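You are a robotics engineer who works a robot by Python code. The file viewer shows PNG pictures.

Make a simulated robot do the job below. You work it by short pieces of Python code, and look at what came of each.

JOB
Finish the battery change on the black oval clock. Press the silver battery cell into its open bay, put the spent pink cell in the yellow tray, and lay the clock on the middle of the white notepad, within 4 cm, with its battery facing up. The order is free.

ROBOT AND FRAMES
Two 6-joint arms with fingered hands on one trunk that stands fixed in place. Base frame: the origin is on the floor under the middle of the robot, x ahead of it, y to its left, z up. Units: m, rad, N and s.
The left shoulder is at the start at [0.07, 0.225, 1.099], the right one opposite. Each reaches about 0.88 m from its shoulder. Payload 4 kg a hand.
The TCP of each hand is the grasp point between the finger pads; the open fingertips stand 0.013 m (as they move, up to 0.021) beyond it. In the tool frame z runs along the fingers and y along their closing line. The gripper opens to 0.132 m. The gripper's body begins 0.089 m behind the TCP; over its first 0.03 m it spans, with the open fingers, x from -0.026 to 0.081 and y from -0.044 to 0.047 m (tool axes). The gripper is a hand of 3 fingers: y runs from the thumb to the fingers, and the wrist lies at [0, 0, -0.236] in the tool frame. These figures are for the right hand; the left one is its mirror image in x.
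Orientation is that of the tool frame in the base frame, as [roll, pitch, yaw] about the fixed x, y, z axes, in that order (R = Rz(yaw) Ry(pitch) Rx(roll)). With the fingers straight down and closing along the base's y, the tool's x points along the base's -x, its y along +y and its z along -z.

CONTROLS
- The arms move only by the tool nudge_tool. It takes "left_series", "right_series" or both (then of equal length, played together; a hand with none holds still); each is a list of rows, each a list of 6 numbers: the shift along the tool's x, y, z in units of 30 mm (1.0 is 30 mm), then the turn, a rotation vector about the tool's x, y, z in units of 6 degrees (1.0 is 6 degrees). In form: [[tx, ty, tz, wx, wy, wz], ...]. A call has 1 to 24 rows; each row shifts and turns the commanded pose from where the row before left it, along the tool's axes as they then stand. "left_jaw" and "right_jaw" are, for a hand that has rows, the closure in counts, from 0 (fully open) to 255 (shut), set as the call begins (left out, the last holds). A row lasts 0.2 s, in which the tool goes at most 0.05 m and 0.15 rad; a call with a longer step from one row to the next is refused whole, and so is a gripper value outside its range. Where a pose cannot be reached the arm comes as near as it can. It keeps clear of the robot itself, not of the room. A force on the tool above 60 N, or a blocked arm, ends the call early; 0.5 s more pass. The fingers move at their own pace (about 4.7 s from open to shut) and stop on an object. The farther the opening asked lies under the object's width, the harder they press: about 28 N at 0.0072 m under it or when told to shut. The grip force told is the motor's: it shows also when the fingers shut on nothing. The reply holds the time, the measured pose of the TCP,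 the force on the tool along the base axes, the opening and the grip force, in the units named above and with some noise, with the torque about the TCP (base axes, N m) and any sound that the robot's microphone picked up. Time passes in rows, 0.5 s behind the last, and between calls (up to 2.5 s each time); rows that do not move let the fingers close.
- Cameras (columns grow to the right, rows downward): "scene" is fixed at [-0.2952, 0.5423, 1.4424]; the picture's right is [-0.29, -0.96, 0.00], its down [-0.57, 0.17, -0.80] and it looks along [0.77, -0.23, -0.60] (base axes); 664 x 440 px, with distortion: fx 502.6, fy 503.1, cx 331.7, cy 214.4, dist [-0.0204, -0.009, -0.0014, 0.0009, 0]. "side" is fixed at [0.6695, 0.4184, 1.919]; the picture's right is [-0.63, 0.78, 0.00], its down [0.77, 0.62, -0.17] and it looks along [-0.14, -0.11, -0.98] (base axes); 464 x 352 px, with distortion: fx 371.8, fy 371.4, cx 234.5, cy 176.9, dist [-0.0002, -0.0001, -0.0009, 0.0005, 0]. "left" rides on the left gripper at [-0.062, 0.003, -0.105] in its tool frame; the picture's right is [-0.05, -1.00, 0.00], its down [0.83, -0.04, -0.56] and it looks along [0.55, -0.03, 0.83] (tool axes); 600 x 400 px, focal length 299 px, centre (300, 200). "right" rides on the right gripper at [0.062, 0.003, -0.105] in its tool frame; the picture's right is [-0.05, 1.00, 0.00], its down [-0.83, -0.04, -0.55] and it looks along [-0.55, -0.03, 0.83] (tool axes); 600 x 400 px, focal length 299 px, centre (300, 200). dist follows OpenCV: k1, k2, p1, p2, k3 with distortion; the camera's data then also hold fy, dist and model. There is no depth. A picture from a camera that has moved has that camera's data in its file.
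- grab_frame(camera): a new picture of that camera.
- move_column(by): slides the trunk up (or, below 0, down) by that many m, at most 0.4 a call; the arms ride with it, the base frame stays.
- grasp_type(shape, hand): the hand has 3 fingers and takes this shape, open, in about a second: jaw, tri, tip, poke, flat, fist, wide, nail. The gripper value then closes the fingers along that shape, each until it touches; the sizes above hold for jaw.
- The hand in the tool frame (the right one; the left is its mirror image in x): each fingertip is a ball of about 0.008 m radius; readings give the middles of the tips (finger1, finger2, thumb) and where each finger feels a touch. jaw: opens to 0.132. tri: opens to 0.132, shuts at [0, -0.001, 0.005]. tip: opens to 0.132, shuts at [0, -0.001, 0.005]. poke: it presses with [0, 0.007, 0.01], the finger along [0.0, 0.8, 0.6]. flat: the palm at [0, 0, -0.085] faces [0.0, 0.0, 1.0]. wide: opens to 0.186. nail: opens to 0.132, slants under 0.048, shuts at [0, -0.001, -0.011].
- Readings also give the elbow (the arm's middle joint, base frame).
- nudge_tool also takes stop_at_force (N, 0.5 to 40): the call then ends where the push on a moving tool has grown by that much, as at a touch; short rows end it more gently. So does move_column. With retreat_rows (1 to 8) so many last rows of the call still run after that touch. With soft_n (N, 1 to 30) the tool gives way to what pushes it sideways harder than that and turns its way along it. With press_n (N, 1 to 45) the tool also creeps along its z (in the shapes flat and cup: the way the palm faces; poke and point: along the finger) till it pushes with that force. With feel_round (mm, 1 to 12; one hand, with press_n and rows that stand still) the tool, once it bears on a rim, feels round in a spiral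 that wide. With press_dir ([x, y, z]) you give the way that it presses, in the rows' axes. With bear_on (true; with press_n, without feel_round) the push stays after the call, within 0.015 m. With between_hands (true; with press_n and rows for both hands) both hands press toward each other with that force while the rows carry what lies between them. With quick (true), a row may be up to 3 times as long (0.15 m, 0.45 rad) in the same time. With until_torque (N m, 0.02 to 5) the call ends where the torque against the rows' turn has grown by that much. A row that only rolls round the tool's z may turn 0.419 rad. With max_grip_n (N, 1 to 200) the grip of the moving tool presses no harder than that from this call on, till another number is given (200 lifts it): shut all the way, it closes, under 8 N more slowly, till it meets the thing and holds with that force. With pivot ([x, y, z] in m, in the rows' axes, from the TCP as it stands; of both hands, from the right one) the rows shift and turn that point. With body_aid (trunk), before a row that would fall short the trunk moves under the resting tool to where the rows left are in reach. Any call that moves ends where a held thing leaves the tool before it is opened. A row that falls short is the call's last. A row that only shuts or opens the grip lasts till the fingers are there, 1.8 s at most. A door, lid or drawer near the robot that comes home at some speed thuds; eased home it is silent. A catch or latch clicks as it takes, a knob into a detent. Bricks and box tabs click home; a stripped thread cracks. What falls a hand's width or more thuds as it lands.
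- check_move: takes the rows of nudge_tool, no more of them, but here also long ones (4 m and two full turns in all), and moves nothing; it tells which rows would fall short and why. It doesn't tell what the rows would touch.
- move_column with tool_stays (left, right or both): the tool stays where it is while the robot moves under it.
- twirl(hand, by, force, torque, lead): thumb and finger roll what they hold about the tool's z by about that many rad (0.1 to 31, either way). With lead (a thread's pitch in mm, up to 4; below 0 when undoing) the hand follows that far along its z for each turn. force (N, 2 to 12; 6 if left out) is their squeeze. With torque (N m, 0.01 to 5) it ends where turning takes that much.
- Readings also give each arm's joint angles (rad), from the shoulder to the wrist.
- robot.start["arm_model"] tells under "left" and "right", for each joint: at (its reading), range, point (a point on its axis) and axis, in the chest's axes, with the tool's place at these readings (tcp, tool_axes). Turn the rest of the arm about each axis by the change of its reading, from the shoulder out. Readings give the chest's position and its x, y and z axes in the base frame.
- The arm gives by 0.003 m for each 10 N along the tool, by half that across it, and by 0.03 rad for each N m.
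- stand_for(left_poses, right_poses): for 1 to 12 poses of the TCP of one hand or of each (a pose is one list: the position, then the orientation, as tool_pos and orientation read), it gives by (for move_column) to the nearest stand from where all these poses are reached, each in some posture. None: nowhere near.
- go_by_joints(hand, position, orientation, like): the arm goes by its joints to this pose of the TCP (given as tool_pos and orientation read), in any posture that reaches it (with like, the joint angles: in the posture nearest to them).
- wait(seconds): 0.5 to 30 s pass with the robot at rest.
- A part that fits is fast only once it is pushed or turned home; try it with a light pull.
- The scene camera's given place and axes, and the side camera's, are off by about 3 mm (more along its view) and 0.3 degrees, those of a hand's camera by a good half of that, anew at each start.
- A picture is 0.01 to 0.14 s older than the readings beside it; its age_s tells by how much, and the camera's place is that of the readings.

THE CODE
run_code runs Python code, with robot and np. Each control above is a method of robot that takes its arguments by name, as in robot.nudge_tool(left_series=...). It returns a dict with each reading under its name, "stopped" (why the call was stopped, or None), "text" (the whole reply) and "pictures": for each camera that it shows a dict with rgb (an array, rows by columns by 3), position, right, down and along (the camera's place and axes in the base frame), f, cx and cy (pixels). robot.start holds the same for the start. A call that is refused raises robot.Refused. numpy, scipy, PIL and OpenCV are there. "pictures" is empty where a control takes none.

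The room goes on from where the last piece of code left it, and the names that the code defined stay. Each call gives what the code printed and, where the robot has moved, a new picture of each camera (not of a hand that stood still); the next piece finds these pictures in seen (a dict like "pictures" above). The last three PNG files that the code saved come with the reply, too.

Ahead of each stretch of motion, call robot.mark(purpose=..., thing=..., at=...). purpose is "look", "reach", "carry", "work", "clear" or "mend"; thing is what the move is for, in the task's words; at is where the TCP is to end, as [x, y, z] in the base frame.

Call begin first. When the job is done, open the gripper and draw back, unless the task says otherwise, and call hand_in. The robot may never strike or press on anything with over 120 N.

Request:
begin()

```text
The code runs in /workdir/runs/start0.
t: 0.0
left_tool_pos: [0.6604, 0.2258, 1.0105]
left_orientation: [3.141, -0.004, -3.14]
left_force: [0.0, 0.9, -1.1]
left_wrist_torque: [-0.01, 0.0, -0.03]
left_opening: 0.1319
left_grasp_force: 0.2
left_shape: jaw
left_fingertips: [[-0.012, 0.0748, 0.005], [0.0122, 0.0747, 0.0048], [0.0007, -0.0753, 0.0045]]
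left_joint angles: [2.349, 0.0, 0.0, 1.012, 0.0, -1.319, 1.571]
left_elbow: [0.3173, 0.2254, 1.3028]
right_tool_pos: [0.6593, -0.2246, 0.9401]
right_orientation: [3.141, -0.002, 3.14]
right_force: [0.3, -0.5, -0.2]
right_wrist_torque: [0.02, -0.01, -0.02]
right_opening: 0.1318
right_grasp_force: 0.0
right_shape: jaw
right_fingertips: [[0.0121, 0.0746, 0.0048], [-0.0125, 0.0744, 0.0053], [-0.0003, -0.0748, 0.004]]
right_joint angles: [2.281, 0.0, 0.0, 1.121, 0.0, -1.145, -1.571]
right_elbow: [0.3336, -0.2229, 1.2873]
trunk travel left (down, up): [-0.632, 0.208]
chest position: [0.0219, -0.0012, 1.0989]
chest axes: [[0.9998, 0.0, -0.0193], [0.0, 1.0, 0.0], [0.0193, 0.0, 0.9998]]
at 0 s; pictures: scene, right, left, side
```

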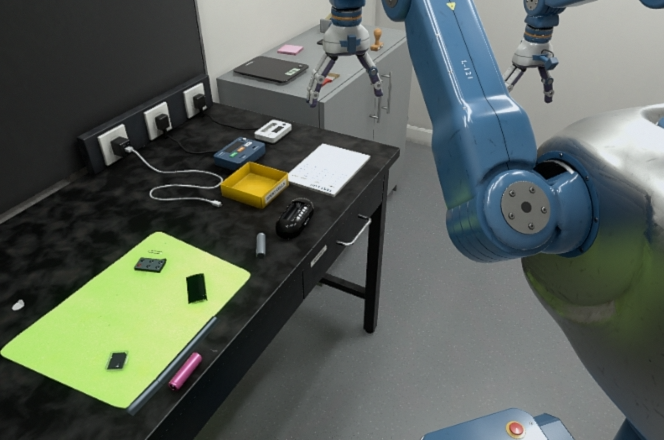

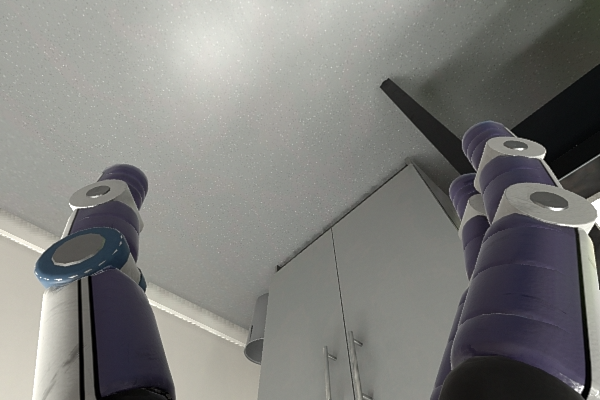

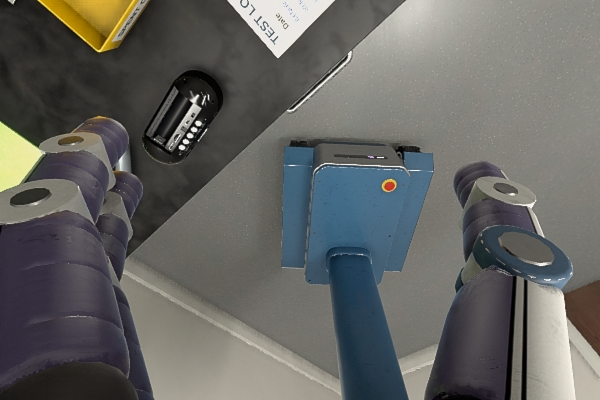

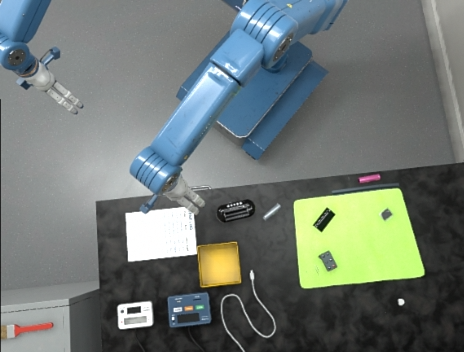

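```python
from PIL import Image
import cv2, json
print(robot.start.keys())
P=robot.start['pictures']
for k,v in P.items():
    print(k,{a:(b if a!='rgb' else b.shape) for a,b in v.items()})
print(robot.start['arm_model'])
def crop(pic,box,s,name):
    im=Image.fromarray(pic['rgb'] if isinstance(pic,dict) else pic).crop(box)
    im=im.resize((im.width*s,im.height*s),Image.BICUBIC); im.save(name)
crop(P['left'],(100,30,280,210),5,'a.png')
crop(P['side'],(110,160,310,310),5,'b.png')
crop(P['scene'],(200,130,400,280),5,'c.png')
```

```text
dict_keys(['stopped', 'text', 't', 'left_tool_pos', 'left_orientation', 'left_force', 'left_wrist_torque', 'left_opening', 'left_grasp_force', 'left_shape', 'left_fingertips', 'left_joint angles', 'left_elbow', 'right_tool_pos', 'right_orientation', 'right_force', 'right_wrist_torque', 'right_opening', 'right_grasp_force', 'right_shape', 'right_fingertips', 'right_joint angles', 'right_elbow', 'trunk travel left (down, up)', 'chest position', 'chest axes', 'pictures', 'arm_model'])
scene {'position': array([-0.2952,  0.5423,  1.4424]), 'right': array([-0.289 , -0.9573,  0.    ]), 'down': array([-0.5701,  0.1721, -0.8033]), 'along': array([ 0.7691, -0.2321, -0.5955]), 'f': 502.6, 'cx': 331.7, 'cy': 214.4, 'fy': 503.1, 'dist': array([-0.0204, -0.009 , -0.0014,  0.0009,  0.    ]), 'model': 'radial', 'age_s': 0.026, 'rgb': (440, 664, 3)}
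right {'position': array([ 0.5974, -0.2215,  1.0448]), 'right': array([5.220e-02, 9.986e-01, 1.000e-04]), 'down': array([ 0.8324, -0.0436,  0.5524]), 'along': array([ 0.5517, -0.0287, -0.8335]), 'f': 299.0, 'cx': 300.0, 'cy': 200.0, 'age_s': 0.04, 'rgb': (400, 600, 3)}
left {'position': array([0.7209, 0.2281, 1.1146]), 'right': array([ 5.250e-02, -9.987e-01,  5.000e-04]), 'down': array([-0.83  , -0.0433,  0.556 ]), 'along': array([-0.5552, -0.0297, -0.8312]), 'f': 299.0, 'cx': 300.0, 'cy': 200.0, 'age_s': 0.042, 'rgb': (400, 600, 3)}
side {'position': array([0.6695, 0.4184, 1.919 ]), 'right': array([-0.6281,  0.7781,  0.    ]), 'down': array([ 0.7661,  0.6185, -0.1746]), 'along': array([-0.1358, -0.1096, -0.9846]), 'f': 371.8, 'cx': 234.5, 'cy': 176.9, 'fy': 371.4, 'dist': array([-0.0002, -0.0001, -0.0009,  0.0005,  0.    ]), 'model': 'radial', 'age_s': 0.026, 'rgb': (352, 464, 3)}
{'left': {'at': [2.34991, 0.00035, 0.0, 1.01264, -0.00017, -1.31964, 1.57027], 'range': [[-1.15192, 2.96706], [-0.40143, 2.56563], [0.0, 0.0], [0.03491, 2.51327], [-2.86234, 2.86234], [-2.00713, 2.00713], [-3.00197, 3.00197]], 'point': [[0.0488, 0.155, 0.0014], [0.0488, 0.225, 0.0014], [0.1163, 0.225, 0.0707], [0.2954, 0.2251, 0.2115], [0.401, 0.2251, 0.2192], [0.6119, 0.2251, 0.1733], [0.614, 0.2251, 0.1183]], 'axis': [[0.0, -1.0, 0.0], [-0.7162, 0.0, 0.6979], [0.0, 0.0, 0.0], [-0.0002, 1.0, -0.0002], [-0.9771, -0.0002, 0.2126], [0.0002, -1.0, 0.0001], [-0.0368, 0.0001, 0.9993]], 'slides': [False, False, False, False, False, False, False], 'tcp': [0.6206, 0.2251, -0.0629], 'tool_axes': [[-0.9993, 0.0003, -0.0368], [0.0003, 1.0, -0.0001], [0.0368, -0.0001, -0.9993]]}, 'right': {'at': [2.28202, 0.0, 0.0, 1.1205, 0.0, -1.14424, -1.5708], 'range': [[-1.15192, 2.96706], [-0.40143, 2.56563], [0.0,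 0.0], [0.03491, 2.51327], [-2.86234, 2.86234], [-2.00713, 2.00713], [-3.00197, 3.00197]], 'point': [[0.0488, -0.155, 0.0014], [0.0488, -0.225, 0.0014], [0.1209, -0.225, 0.0659], [0.3091, -0.225, 0.1942], [0.4144, -0.225, 0.1834], [0.6141, -0.225, 0.1013], [0.6161, -0.225, 0.0463]], 'axis': [[0.0, -1.0, 0.0], [0.6672, 0.0, -0.7448], [0.0, 0.0, 0.0], [0.0, 1.0, 0.0], [0.9249, 0.0, -0.3802], [0.0, -1.0, 0.0], [0.0366, 0.0, -0.9993]], 'slides': [False, False, False, False, False, False, False], 'tcp': [0.6227, -0.225, -0.1349], 'tool_axes': [[-0.9993, 0.0001, -0.0366], [0.0001, 1.0, 0.0], [0.0366, 0.0, -0.9993]]}}
at 0 s; pictures: a.png, b.png, c.png
```

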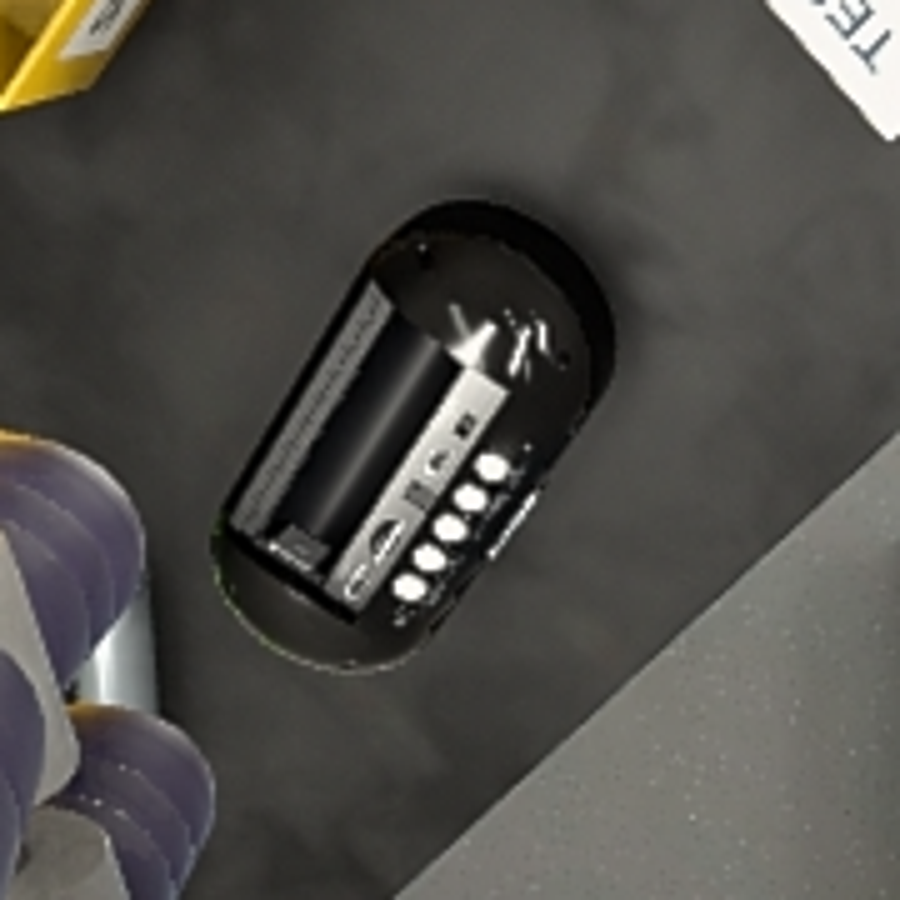

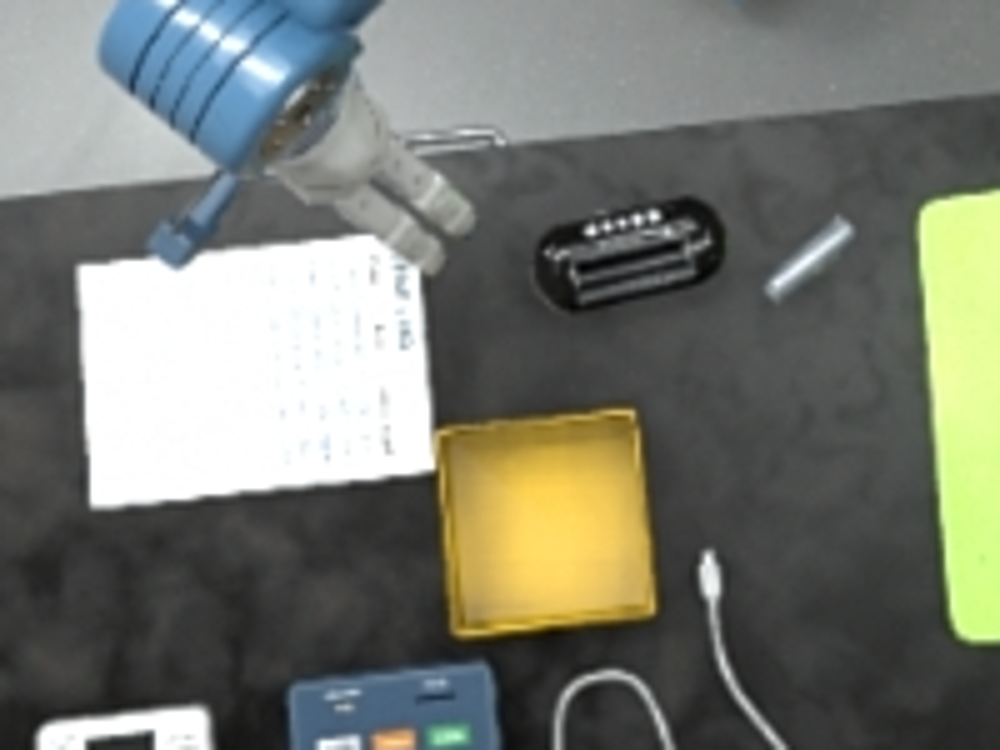

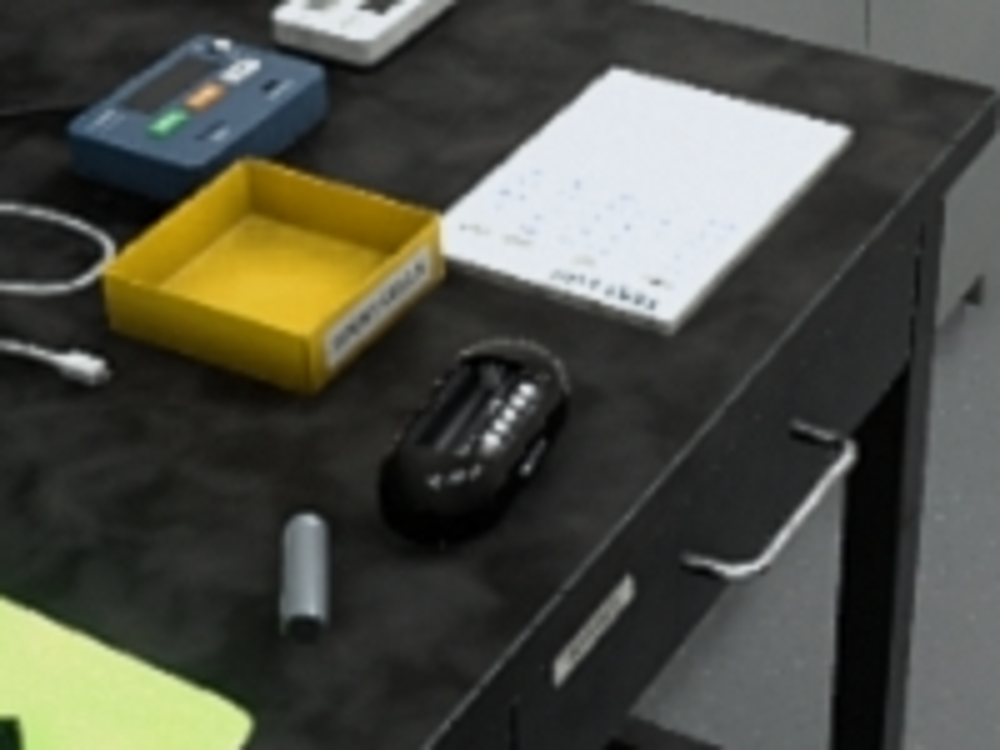

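```python
from scipy.spatial.transform import Rotation as Rot
def ray(c,u,v):
    fx=c['f']; fy=c.get('fy',fx)
    K=np.array([[fx,0,c['cx']],[0,fy,c['cy']],[0,0,1.]])
    d=np.array(c.get('dist',np.zeros(5)),float)
    xy=cv2.undistortPoints(np.array([[[u,v]]],float),K,d)[0,0]
    r=xy[0]*np.array(c['right'])+xy[1]*np.array(c['down'])+np.array(c['along'])
    return np.array(c['position']),r/np.linalg.norm(r)
def proj(c,p):
    p=np.atleast_2d(p)-np.array(c['position'])
    q=np.stack([p@np.array(c['right']),p@np.array(c['down']),p@np.array(c['along'])],1)
    fx=c['f']; fy=c.get('fy',fx)
    K=np.array([[fx,0,c['cx']],[0,fy,c['cy']],[0,0,1.]])
    d=np.array(c.get('dist',np.zeros(5)),float)
    return cv2.projectPoints(q,np.zeros(3),np.zeros(3),K,d)[0][:,0]
def onz(c,u,v,z):
    o,r=ray(c,u,v); return o+r*(z-o[2])/r[2]
def tri(*obs):
    A=np.zeros((3,3));b=np.zeros(3);rs=[]
    for c,u,v in obs:
        o,r=ray(c,u,v);M=np.eye(3)-np.outer(r,r);A+=M;b+=M@o;rs.append((o,M))
    p=np.linalg.solve(A,b)
    return p,[float(np.linalg.norm(M@(p-o))) for o,M in rs]
np.set_printoptions(precision=4,suppress=True)
S,D,L=P['scene'],P['side'],P['left']
sc=lambda x,y:(S,200+x/5-.5,130+y/5-.5)
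sd=lambda x,y:(D,110+x/5-.5,160+y/5-.5)
lf=lambda x,y:(L,100+x/5-.5,30+y/5-.5)
print('pad near', tri(sc(672,325),sd(417,233),lf(890,140)))
print('pad2', tri(sc(853,128),sd(78,266)))
print('pad3', tri(sc(615,68),sd(92,507)))
print('tray', tri(sc(312,340),sd(636,410)))
print('tray', tri(sc(103,272),sd(657,612)))
print('tray', tri(sc(247,158),sd(453,637)))
print('tray', tri(sc(441,213),sd(437,430)))
print('silver', tri(sc(305,572),sd(810,260)))
print('btn mid', tri(sc(511,415),sd(623,223),lf(449,527)))
print('table corner', tri((S,400,149),(D,96,201)))
print('pink',tri((S,185,371),(D,370,178.5)))
# averaged frames
def avg(cam,n=8):
    fs=[robot.grab_frame(camera=cam) for i in range(n)]
    fs=[f['pictures'][cam] if 'pictures' in f else f for f in fs]
    c=dict(fs[-1]); c['rgb']=np.mean([f['rgb'] for f in fs],0).round().astype(np.uint8); return c
S0,D0,L0=avg('scene'),avg('side'),avg('left')
crop(S0,(110,290,260,430),6,'a.png')
crop(D0,(320,155,420,225),9,'b.png')
crop(S0,(240,185,330,270),10,'c.png')
```

```text
pad near (array([0.6654, 0.2476, 0.7574]), [0.0006964304022664289, 0.0024300740650266607, 0.003013497435787279])
pad2 (array([0.8121, 0.0977, 0.7614]), [0.0018143790534330478, 0.0018143790534329816])
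pad3 (array([0.9164, 0.2019, 0.76  ]), [0.0017763226226751511, 0.0017763226226751962])
tray (array([0.6626, 0.4212, 0.7851]), [0.00011971186788744544, 0.00011971186788747271])
tray (array([0.7465, 0.5057, 0.786 ]), [0.0010154687799447803, 0.0010154687799450157])
tray (array([0.8332, 0.4218, 0.7857]), [0.0015571808790958294, 0.0015571808790960236])
tray (array([0.7469, 0.3385, 0.7891]), [0.0024035574189618806, 0.0024035574189619213])
silver (array([0.5234, 0.4496, 0.7648]), [0.001819851678522084, 0.0018198516785220128])
btn mid (array([0.5818, 0.3469, 0.7839]), [0.0003755219823581152, 0.003419219524920919, 0.0034455361021710263])
table corner (array([ 0.8442, -0.0037,  0.7465]), [0.0009835616330463907, 0.000983561633046246])
pink (array([0.246 , 0.6251, 0.7637]), [0.00032490831193452736, 0.0003249083119346431])
at 0 s; pictures: a.png, b.png, c.png
```

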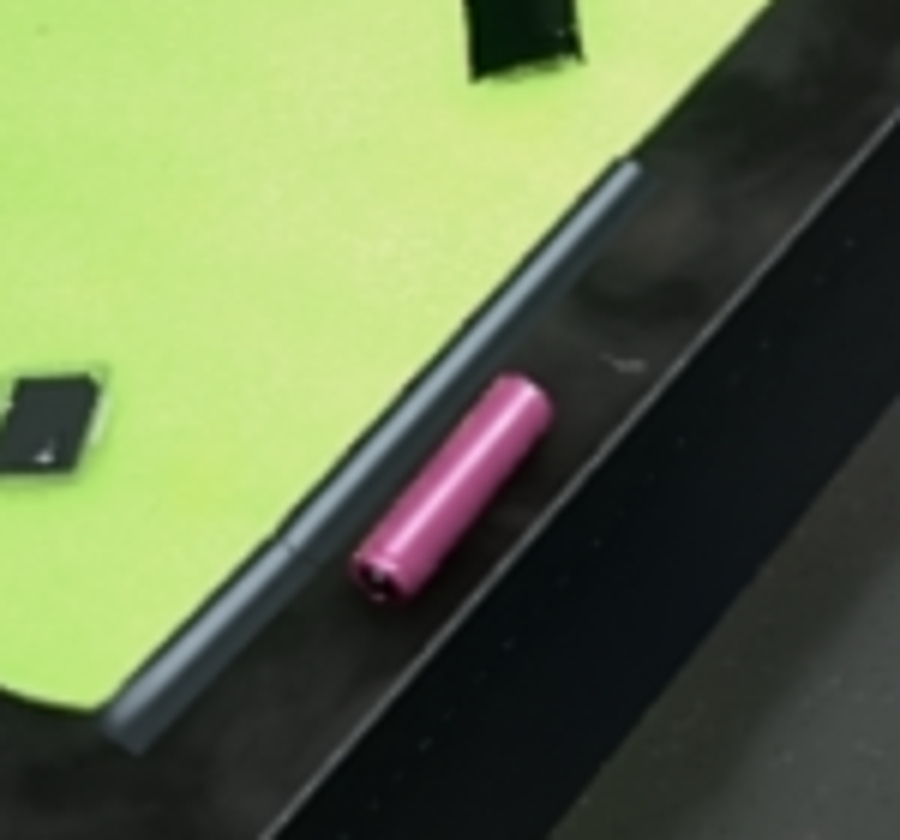

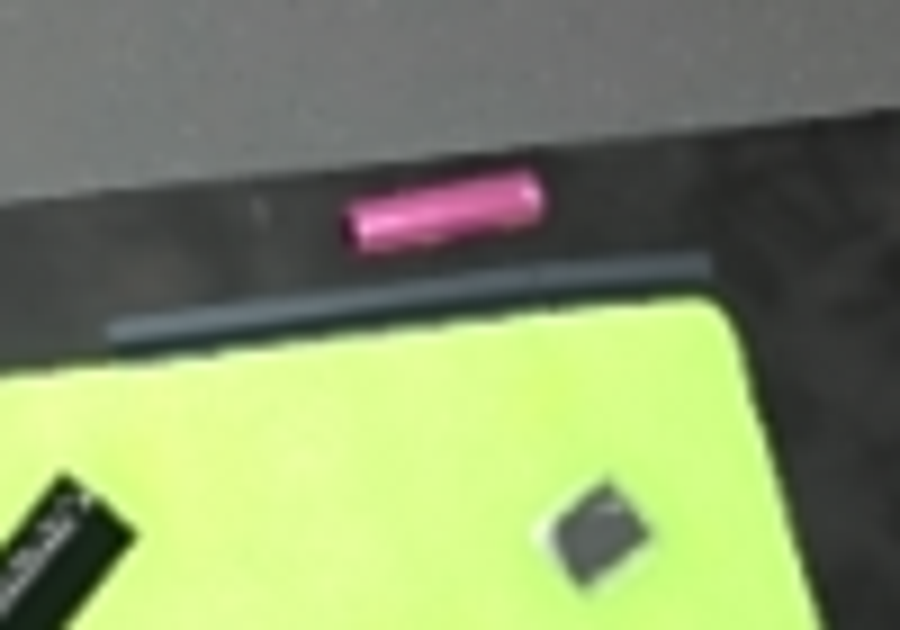

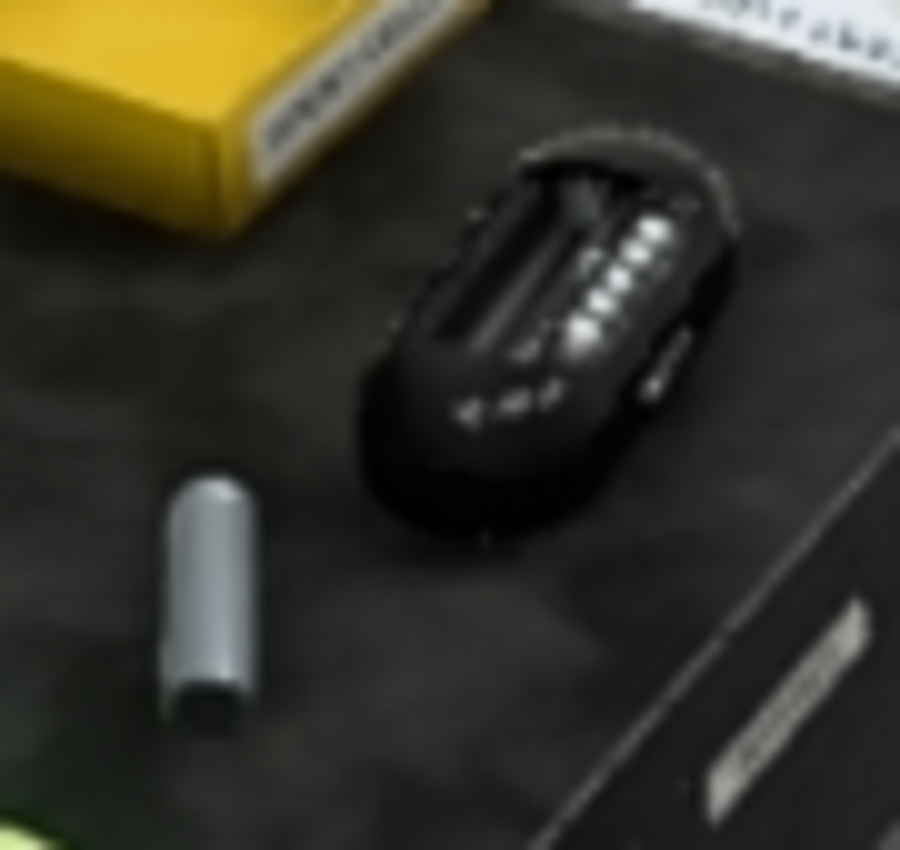

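```python
from PIL import ImageDraw
def ortho(c,ctr,z,half,res,ang=0,grid=0.01,gamma=1.0):
    # image right = (cos,sin), up = (-sin,cos)
    n=int(2*half/res)
    a=(np.arange(n)+.5)*res-half
    U,V=np.meshgrid(a,-a)
    ex=np.array([np.cos(ang),np.sin(ang)]);ey=np.array([-ex[1],ex[0]])
    pts=np.stack([ctr[0]+U*ex[0]+V*ey[0],ctr[1]+U*ex[1]+V*ey[1],np.full_like(U,z)],-1).reshape(-1,3)
    uv=proj(c,pts).reshape(n,n,2).astype(np.float32)
    im=cv2.remap(c['rgb'],uv[...,0],uv[...,1],cv2.INTER_CUBIC)
    im=(255*(im/255.)**gamma).astype(np.uint8)
    im=Image.fromarray(im);d=ImageDraw.Draw(im)
    if grid:
        k=int(half/grid)
        for i in range(-k,k+1):
            for j in range(-k,k+1):
                x=(i*grid+half)/res;y=(j*grid+half)/res
                s=4 if (i==0 and j==0) else 1
                d.line([x-s,y,x+s,y],fill=(255,0,0));d.line([x,y-s,x,y+s],fill=(255,0,0))
    return im
def row(ims,name):
    W=sum(i.width for i in ims);H=max(i.height for i in ims)
    o=Image.new('RGB',(W,H));x=0
    for i in ims:o.paste(i,(x,0));x+=i.width
    o.save(name)
row([ortho(c,(0.595,0.36),0.784,0.08,0.0003,gamma=0.7) for c in (S0,D0,L0)],'a.png')
row([ortho(c,(0.5234,0.4496),0.763,0.08,0.0003) for c in (S0,D0,L0)],'b.png')
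row([ortho(c,(0.246,0.625),0.763,0.08,0.0003) for c in (S0,D0)],'c.png')
```

```text
at 0 s; pictures: a.png, b.png, c.png
```

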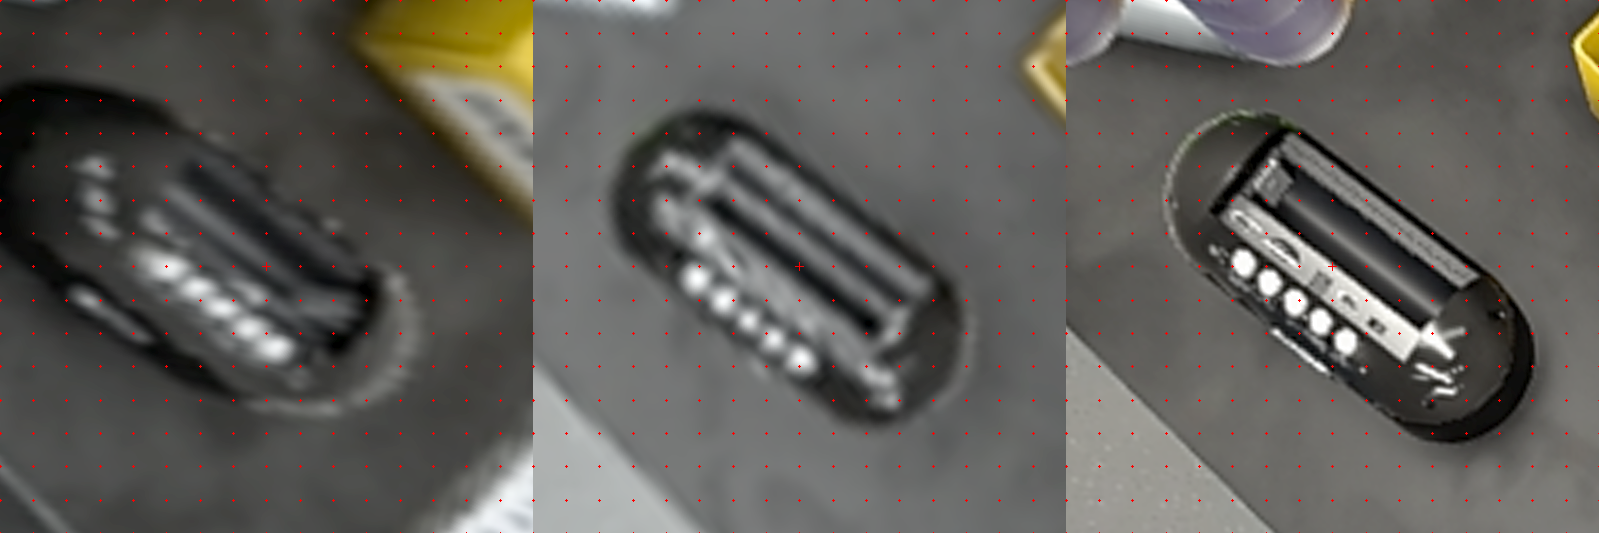

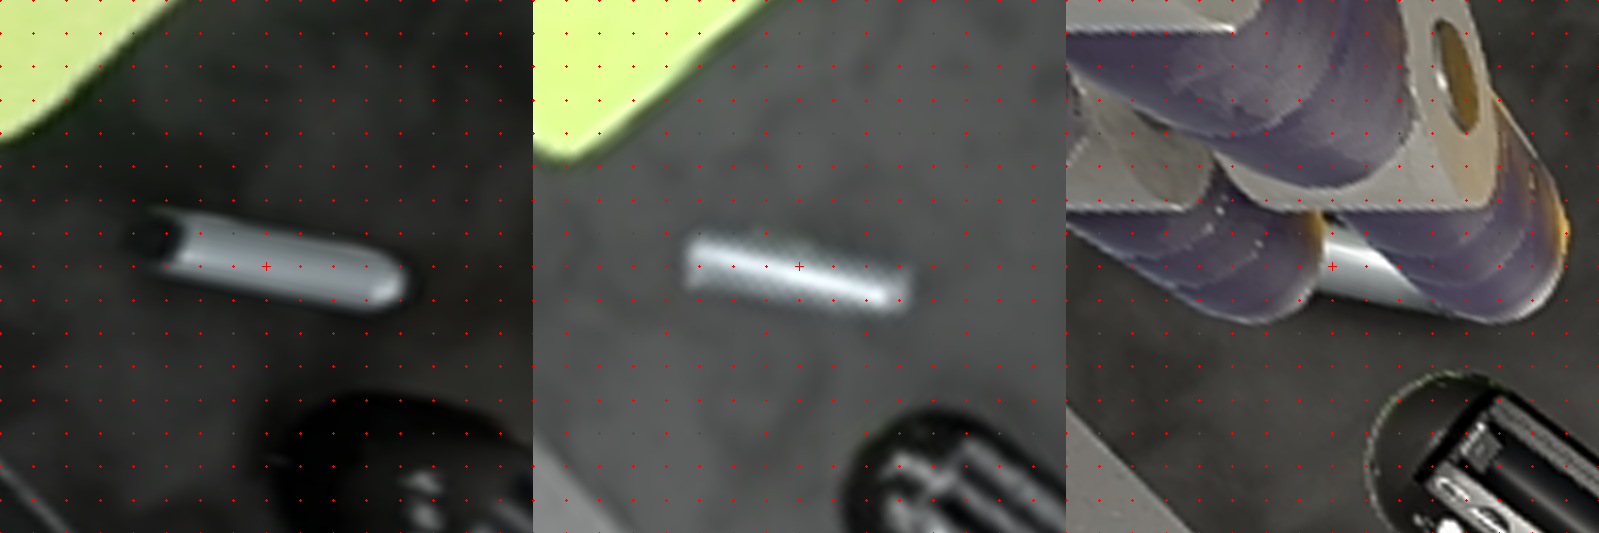

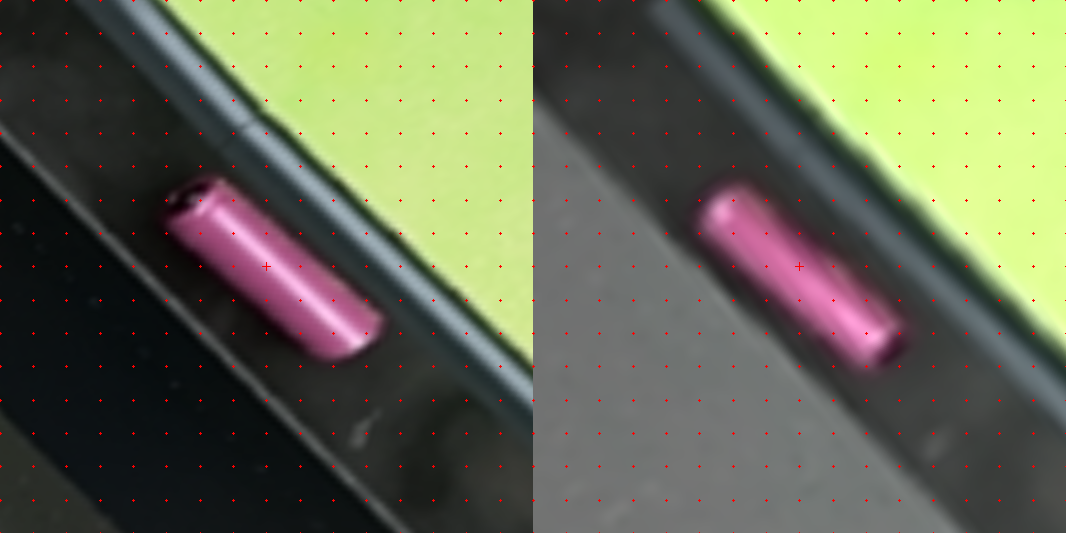

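```python
def Rdown(yaw_deg,tilt_y=0,tilt_x=0):
    return Rot.from_euler('z',yaw_deg,degrees=True)*Rot.from_matrix(np.diag([-1,1,-1.]))*Rot.from_euler('y',tilt_y,degrees=True)*Rot.from_euler('x',tilt_x,degrees=True)
def pose(p,R): return list(map(float,p))+list(map(float,R.as_euler('xyz')))
st={'p':np.array(robot.start['left_tool_pos'],float),'R':Rot.from_euler('xyz',robot.start['left_orientation']),'last':robot.start}
from scipy.interpolate import CubicSpline
def path_rows(p0,R0,p1,R1,via=(),vmax=0.035,wmax=0.11,n=None,rot_span=(0,1),blend=0.03):
    pts=[np.array(p0,float)]+[np.array(v,float) for v in via]+[np.array(p1,float)]
    dense=[pts[0]]
    for i in range(1,len(pts)-1):
        a,b,c=pts[i-1],pts[i],pts[i+1]
        la,lc=np.linalg.norm(b-a),np.linalg.norm(c-b)
        s=b+(a-b)/la*min(blend,la*0.5); e=b+(c-b)/lc*min(blend*1.5,lc*0.5)
        for t in np.linspace(0,1,20): dense.append((1-t)**2*s+2*t*(1-t)*b+t*t*e)
    dense.append(pts[-1]); dense=np.array(dense)
    sl=np.r_[0,np.cumsum(np.linalg.norm(np.diff(dense,axis=0),axis=1))]; Ln=sl[-1]
    rv=(R0.inv()*R1).as_rotvec(); ang=np.linalg.norm(rv)
    if n is None: n=int(min(24,max(2,np.ceil(max(Ln/vmax,ang/wmax/(rot_span[1]-rot_span[0]))+2))))
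    w=np.minimum(1,np.minimum(np.arange(n)+.7,np.arange(n)[::-1]+.7)/2.5); u=np.r_[0,np.cumsum(w)]/w.sum()
    ps=np.stack([np.interp(u*Ln,sl,dense[:,k]) for k in range(3)],1)
    ur=np.clip((u-rot_span[0])/(rot_span[1]-rot_span[0]),0,1)
    Rs=[R0*Rot.from_rotvec(rv*x) for x in ur]
    rows=[]
    for i in range(n):
        t=Rs[i].inv().apply(ps[i+1]-ps[i])/0.03
        r=(Rs[i].inv()*Rs[i+1]).as_rotvec()/np.radians(6)
        rows.append([float(x) for x in np.r_[t,r]])
    return rows
def jaw(o): return int(np.clip(round(255*(1-o/0.132)),0,255))
def meas(r): return np.array(r['left_tool_pos']),Rot.from_euler('xyz',r['left_orientation'])
def show(r):
    p,R=meas(r)
    print('t',r['t'],'stopped',r['stopped'],'pos',p,'err mm',((p-st['p'])*1000).round(1),'rot err deg',np.degrees((R*st['R'].inv()).as_rotvec()).round(2))
    for l in r['text'].split('\n'):
        if not l.startswith(('right_','t:','left_tool_pos','chest axes','left_shape')): print('  ',l)
def chk(p1,R1,**k):
    c=robot.check_move(left_series=path_rows(st['p'],st['R'],p1,R1,**k)); print(c['text'] if isinstance(c,dict) else c); return c
def go(p1,R1=None,via=(),opening=None,vmax=0.035,n=None,rot_span=(0,1),blend=0.03,**kw):
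    R1=st['R'] if R1 is None else R1
    rows=path_rows(st['p'],st['R'],p1,R1,via,vmax=vmax,n=n,rot_span=rot_span,blend=blend)
    if opening is not None: kw['left_jaw']=jaw(opening)
    r=robot.nudge_tool(left_series=rows,**kw)
    st['p']=np.array(p1,float);st['R']=R1;st['last']=r
    show(r)
    if r['stopped']: st['p']=meas(r)[0]
    return r
keys={'pink':((0.247,0.623,0.768),-42),'pinkB':((0.247,0.623,0.768),138),'pinkEnd':((0.247,0.623,0.768),48),'tray':((0.747,0.422,0.775),-42),'trayEnd':((0.747,0.422,0.775),45),'tray0':((0.747,0.422,0.85),-20),'silver':((0.523,0.448,0.768),-11),'silverB':((0.523,0.448,0.768),169),'bay':((0.598,0.366,0.79),-38),'bayB':((0.598,0.366,0.79),142),'pad':((0.79,0.225,0.78),-40)}
for k,(p,y) in keys.items():
    print(k,robot.stand_for(left_poses=[pose(p,Rdown(y))]))
am=robot.start['arm_model']['left']
def fk(q,chest=None):
    r=st['last'];C=np.array(r['chest position']);A=np.array(r['chest axes']).T
    T=np.eye(4);pts=[]
    for i in range(7):
        ax=np.array(am['axis'][i]);pt=np.array(am['point'][i]);pts.append(C+A@(T[:3,:3]@pt+T[:3,3]))
        R=Rot.from_rotvec(ax*(q[i]-am['at'][i])).as_matrix();M=np.eye(4);M[:3,:3]=R;M[:3,3]=pt-R@pt;T=T@M
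    return C+A@(T[:3,:3]@np.array(am['tcp'])+T[:3,3]),A@T[:3,:3]@np.array(am['tool_axes']).T,pts
from scipy.optimize import least_squares
def ik(p,R,q0):
    def f(x):
        q=np.insert(x,2,0);a,b,_=fk(q);return np.r_[a-p,0.2*(Rot.from_matrix(b)*R.inv()).as_rotvec()]
    s=least_squares(f,np.delete(q0,2));return np.insert(s.x,2,0),np.linalg.norm(s.fun)
q0=np.array(am['at']);print(fk(q0)[:2])
for k,(p,y) in keys.items():
    q,e=ik(np.array(p),Rdown(y),q0);print(k,q.round(2),round(e,4),fk(q)[2][3])
chk((0.59,0.355,0.865),Rdown(-40))
```

```text
pink {'stopped': None, 'text': 'by: 0.2', 'by': 0.2, 'pictures': {}}
pinkB {'stopped': None, 'text': 'by: 0.2', 'by': 0.2, 'pictures': {}}
pinkEnd {'stopped': None, 'text': 'by: 0.2', 'by': 0.2, 'pictures': {}}
tray {'stopped': None, 'text': 'by: None', 'by': None, 'pictures': {}}
trayEnd {'stopped': None, 'text': 'by: None', 'by': None, 'pictures': {}}
tray0 {'stopped': None, 'text': 'by: None', 'by': None, 'pictures': {}}
silver {'stopped': None, 'text': 'by: 0.0', 'by': 0.0, 'pictures': {}}
silverB {'stopped': None, 'text': 'by: 0.0', 'by': 0.0, 'pictures': {}}
bay {'stopped': None, 'text': 'by: 0.0', 'by': 0.0, 'pictures': {}}
bayB {'stopped': None, 'text': 'by: 0.0', 'by': 0.0, 'pictures': {}}
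pad {'stopped': None, 'text': 'by: None', 'by': None, 'pictures': {}}
(array([0.6412, 0.2239, 1.024 ]), array([[-0.9998,  0.0003,  0.0175],
       [ 0.0003,  1.    , -0.0001],
       [-0.0175, -0.0001, -0.9998]]))
pink [ 2.73  1.57  0.    1.23 -1.39 -1.51  0.46] 0.0871 [0.0982 0.5464 1.0873]
pinkB [ 5.86  1.57  0.    5.14  1.74 -1.38  3.52] 0.0509 [0.0434 0.5464 1.1118]
pinkEnd [ 2.73  1.57  0.    1.22 -1.39 -1.51  2.03] 0.087 [0.0982 0.5464 1.0873]
tray [ 1.53  0.28  0.    0.19  0.01 -1.18  0.55] 0.0441 [0.3787 0.3141 1.0554]
trayEnd [ 1.53  0.28  0.    0.19  0.01 -1.18  2.07] 0.0442 [0.3787 0.3141 1.0554]
tray0 [ 1.64  0.29  0.    0.19 -0.02 -1.3   0.94] 0.0402 [0.3815 0.3149 1.0917]
silver [ 2.2   0.63  0.    1.48 -0.56 -0.71  1.29] 0.0 [0.2995 0.413  1.229 ]
silverB [ 2.2   0.63  0.    1.48 -0.56 -0.71  4.44] 0.0 [0.2994 0.4131 1.229 ]
bay [ 2.09  0.32  0.    1.27 -0.22 -0.81  0.78] 0.0 [0.3513 0.3267 1.2244]
bayB [ 2.09  0.33  0.    1.27 -0.22 -0.81  3.92] 0.0 [0.3512 0.3269 1.2245]
pad [ 1.53  0.    0.    0.19  0.   -1.15  0.87] 0.0533 [0.392  0.2243 1.0575]
every row is in reach
left fingertips at the last pose, as now bent (base frame): [[0.646, 0.403, 0.861], [0.628, 0.419, 0.861], [0.541, 0.297, 0.861]]
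at 0 s; pictures: scene, side
```

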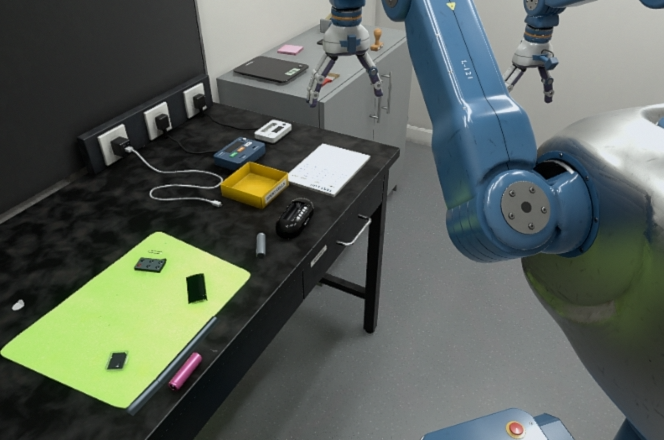

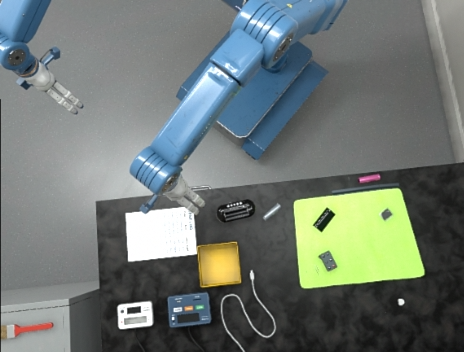

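```python
tips=st['p']+st['R'].apply(np.array(robot.start['left_fingertips']))
print(proj(S0,tips),proj(D0,tips))
def markpic(c,pts,box,s,name,gamma=1.0):
    im=Image.fromarray((255*(c['rgb']/255.)**gamma).astype(np.uint8)).crop(box);im=im.resize((im.width*s,im.height*s),Image.BICUBIC);d=ImageDraw.Draw(im)
    if pts is not None:
      for u,v in proj(c,pts):
        x=(u+.5-box[0])*s;y=(v+.5-box[1])*s;d.ellipse([x-2,y-2,x+2,y+2],fill=(255,0,0))
    im.save(name)
markpic(S0,tips,(280,0,420,130),6,'a.png')
def one(p,R):
    rows=path_rows(st['p'],st['R'],p,R,n=20)
    return robot.check_move(left_series=rows)['text'].split('left fingertips')[0]
for t in (10,15,20,25,30):
    print('tilt',t,Rdown(0,-t).apply([0,0,1]))
    for nm,p,y in (('pad',(0.79,0.225,0.78),-38),('pad',(0.79,0.225,0.78),-15),('tray',(0.735,0.42,0.775),-11),('tray',(0.735,0.42,0.775),15)):
        print('  ',nm,y,robot.stand_for(left_poses=[pose(p,Rdown(y,-t))])['by'])
for y,ty,tx in ((-42,0,0),(-42,10,0),(-42,20,0),(-42,30,0),(-42,0,10),(-42,0,-10),(-42,0,-20),(-42,10,-10),(-42,15,-15),(-42,20,-20),(48,-15,0),(48,-25,0),(48,-35,0)):
    print(y,ty,tx,Rdown(y,ty,tx).apply([0,0,1]),robot.stand_for(left_poses=[pose((0.247,0.623,0.768),Rdown(y,ty,tx))])['by'])
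print(one((0.247,0.623,0.768),Rdown(-42)))
print(one((0.79,0.225,0.78),Rdown(-15,-20)))
```

```text
[[308.8731  99.5222]
 [311.8946 103.9815]
 [377.5839  93.3045]] [[196.4455 213.0336]
 [202.6983 205.3398]
 [153.5949 171.4089]]
tilt 10 [ 0.1736  0.     -0.9848]
   pad -38 None
   pad -15 None
   tray -11 None
   tray 15 None
tilt 15 [ 0.2588  0.     -0.9659]
   pad -38 None
   pad -15 None
   tray -11 None
   tray 15 None
tilt 20 [ 0.342   0.     -0.9397]
   pad -38 None
   pad -15 None
   tray -11 None
   tray 15 None
tilt 25 [ 0.4226  0.     -0.9063]
   pad -38 None
   pad -15 None
   tray -11 -0.1
   tray 15 -0.1
tilt 30 [ 0.5    0.    -0.866]
   pad -38 None
   pad -15 -0.1
   tray -11 -0.1
   tray 15 -0.1
-42 0 0 [ 0.  0. -1.] 0.2
-42 10 0 [-0.129   0.1162 -0.9848] 0.2
-42 20 0 [-0.2542  0.2289 -0.9397] 0.2
-42 30 0 [-0.3716  0.3346 -0.866 ] 0.1
-42 0 10 [-0.1162 -0.129  -0.9848] 0.2
-42 0 -10 [ 0.1162  0.129  -0.9848] None
-42 0 -20 [ 0.2289  0.2542 -0.9397] None
-42 10 -10 [-0.0109  0.2435 -0.9698] 0.2
-42 15 -15 [-0.0126  0.3596 -0.933 ] 0.2
-42 20 -20 [-0.01    0.4692 -0.883 ] 0.2
48 -15 0 [ 0.1732  0.1923 -0.9659] None
48 -25 0 [ 0.2828  0.3141 -0.9063] None
48 -35 0 [ 0.3838  0.4263 -0.8192] 0.2
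left hand would fall short: row 12, 13, 14, 15, 16, 17, 18, 19, 20 (row 12: joint 1 at its end (1 is at the shoulder); short by 0.012 m and 0.017 rad; the last pose is in reach with the trunk moved by 0.2 m; with body_aid the robot looks for a place from which the rows are in reach)

left hand would fall short: row 19 (row 19: the arm is stretched; short by 0.008 m and 0.017 rad; the last pose is in reach with the trunk moved by -0.05 m; with body_aid the robot looks for a place from which the rows are in reach)
at 0 s; pictures: scene, side, a.png
```

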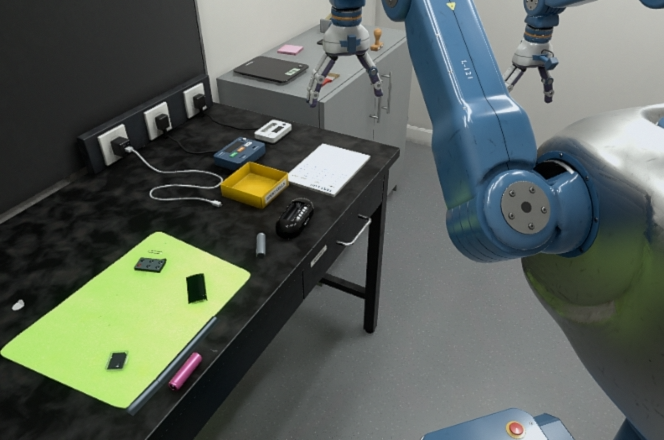

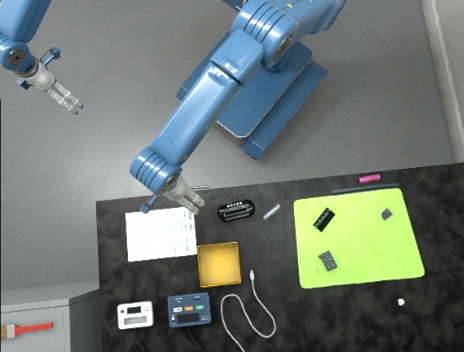

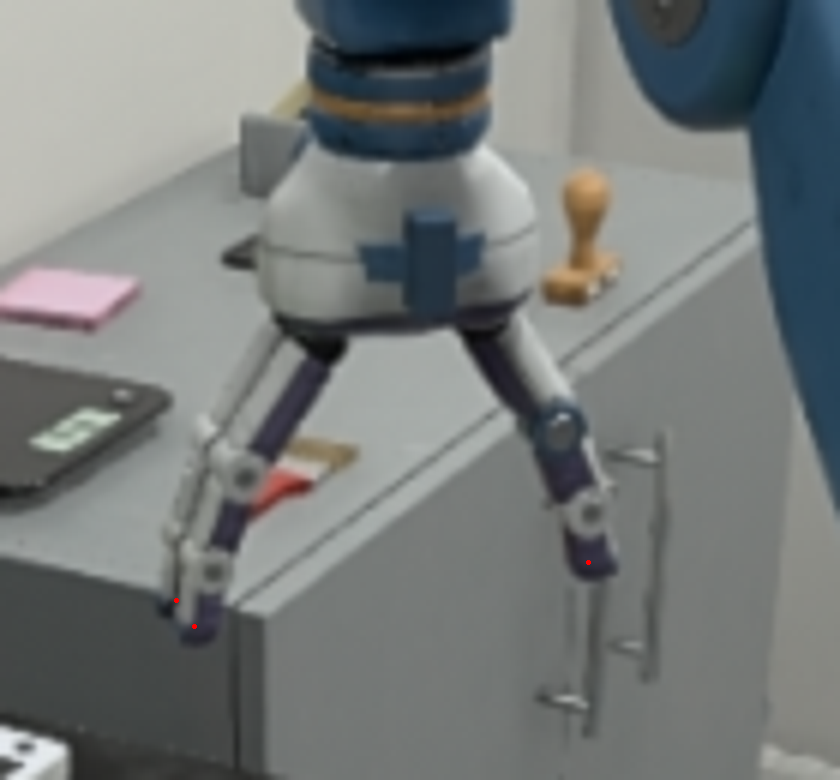

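```python
robot.mark(purpose='reach',thing='spent pink cell',at=[0.247,0.623,0.77])
st['p']=np.array([0.66,0.225,1.0105]);st['R']=Rdown(0)
r=go((0.585,0.36,0.865),Rdown(-40))
L1=avg('left');
crop(L1,(180,20,420,300),4,'a.png')
print(fk(np.array(r['left_joint angles']))[0])
```

```text
t 3.1 stopped None pos [0.584  0.3602 0.8648] err mm [-1.   0.2 -0.2] rot err deg [-0.37 -0.21 -0.14]
   left_orientation: [-3.139, 0.007, 2.441]
   left_force: [-0.2, 0.3, 0.3]
   left_wrist_torque: [-0.01, 0.03, 0.0]
   left_opening: 0.1319
   left_grasp_force: 0.1
   left_fingertips: [[-0.012, 0.0748, 0.005], [0.0122, 0.0747, 0.0048], [0.0007, -0.0753, 0.0045]]
   left_joint angles: [2.372, 0.37, 0.0, 1.489, -0.335, -0.855, 0.827]
   left_elbow: [0.3003, 0.3404, 1.2989]
   left joints allow a turn about the tool's z of: [3.665, -2.094]
   trunk travel left (down, up): [-0.632, 0.208]
   chest position: [0.0219, -0.0012, 1.0989]
[0.5687 0.3592 0.8772]
at 3 s; pictures: scene, left, side, a.png
```

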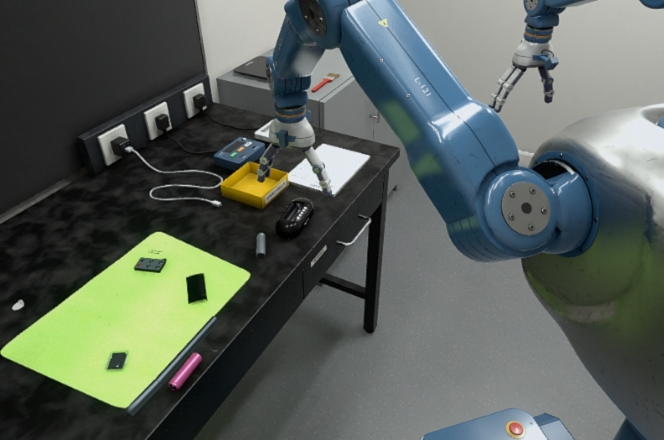

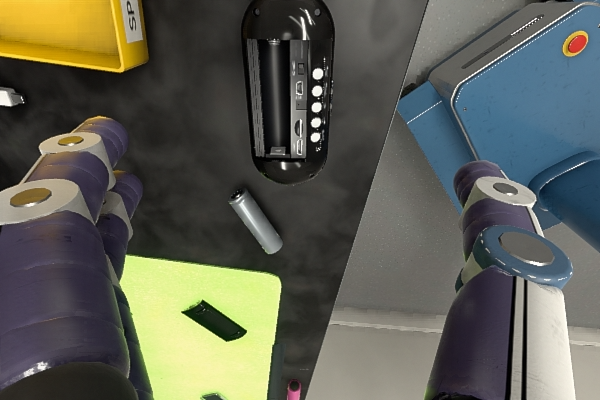

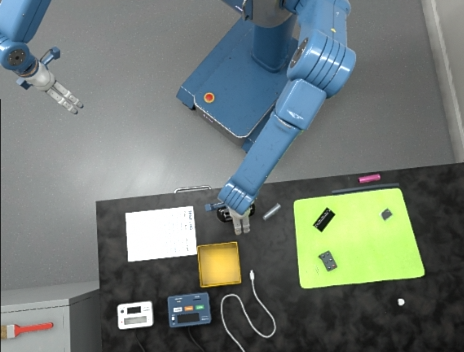

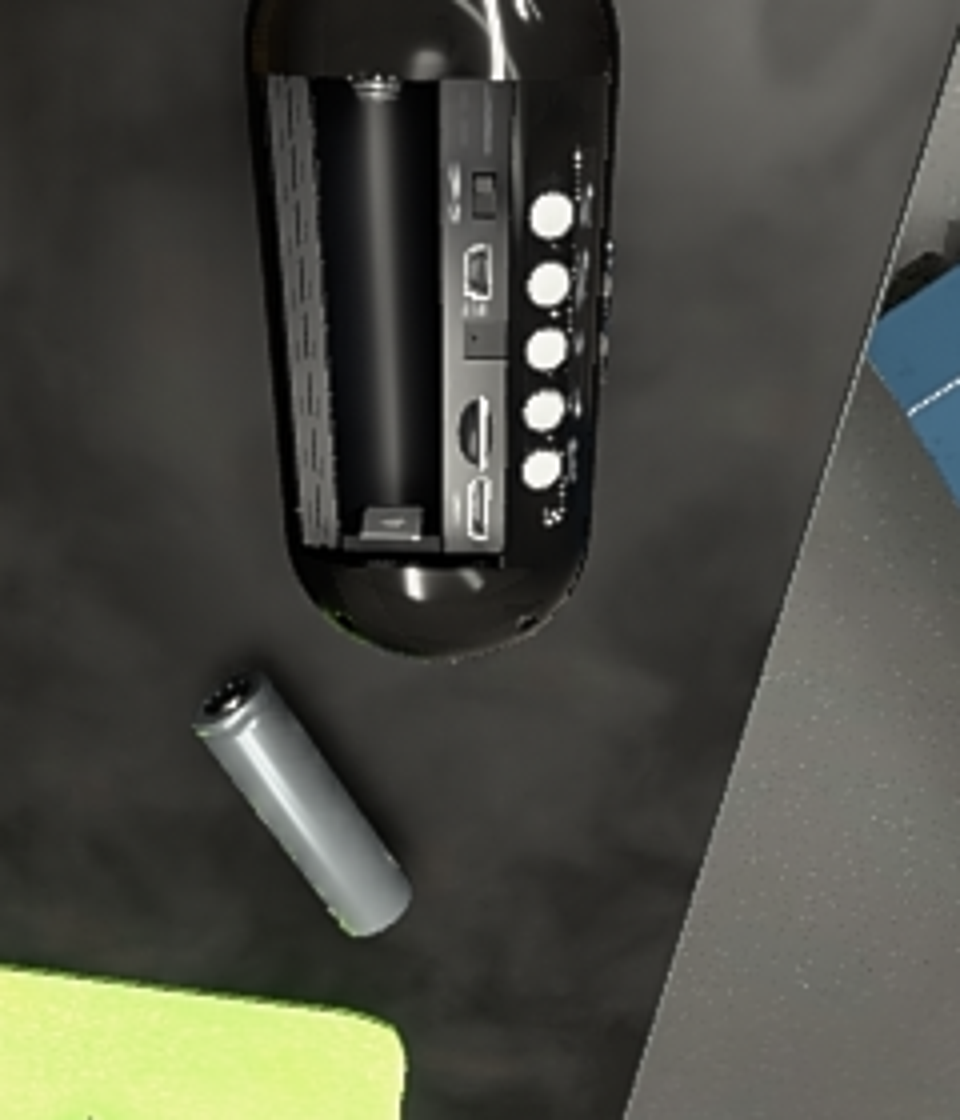

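```python
markpic(L1,None,(230,0,350,190),7,'a.png',0.7)
markpic(L0,None,(135,60,235,170),10,'b.png',0.7)
row([ortho(c,(0.598,0.366),0.78,0.07,0.0002,ang=np.radians(-38),gamma=0.7) for c in (L0,L1)],'c.png')
print({k:v for k,v in L1.items() if k!='rgb'})
print([robot.grab_frame(camera='left').keys()])
for i in range(4):
    f=robot.grab_frame(camera='left');f=f['pictures']['left'] if 'pictures' in f else f;print(f['position'],f['along'])
```

```text
{'position': array([0.6344, 0.3243, 0.9717]), 'right': array([-0.6043, -0.7968,  0.0019]), 'down': array([-0.6648,  0.5055,  0.5501]), 'along': array([-0.4393,  0.3312, -0.8351]), 'f': 299.0, 'cx': 300.0, 'cy': 200.0, 'age_s': 0.04}
[dict_keys(['stopped', 'text', 'taken', 'pictures'])]
[0.6344 0.3243 0.9717] [-0.4393  0.3312 -0.8351]
[0.6344 0.3243 0.9717] [-0.4393  0.3312 -0.8351]
[0.6344 0.3243 0.9717] [-0.4393  0.3312 -0.8351]
[0.6344 0.3243 0.9717] [-0.4393  0.3312 -0.8351]
at 3 s; pictures: a.png, b.png, c.png
```

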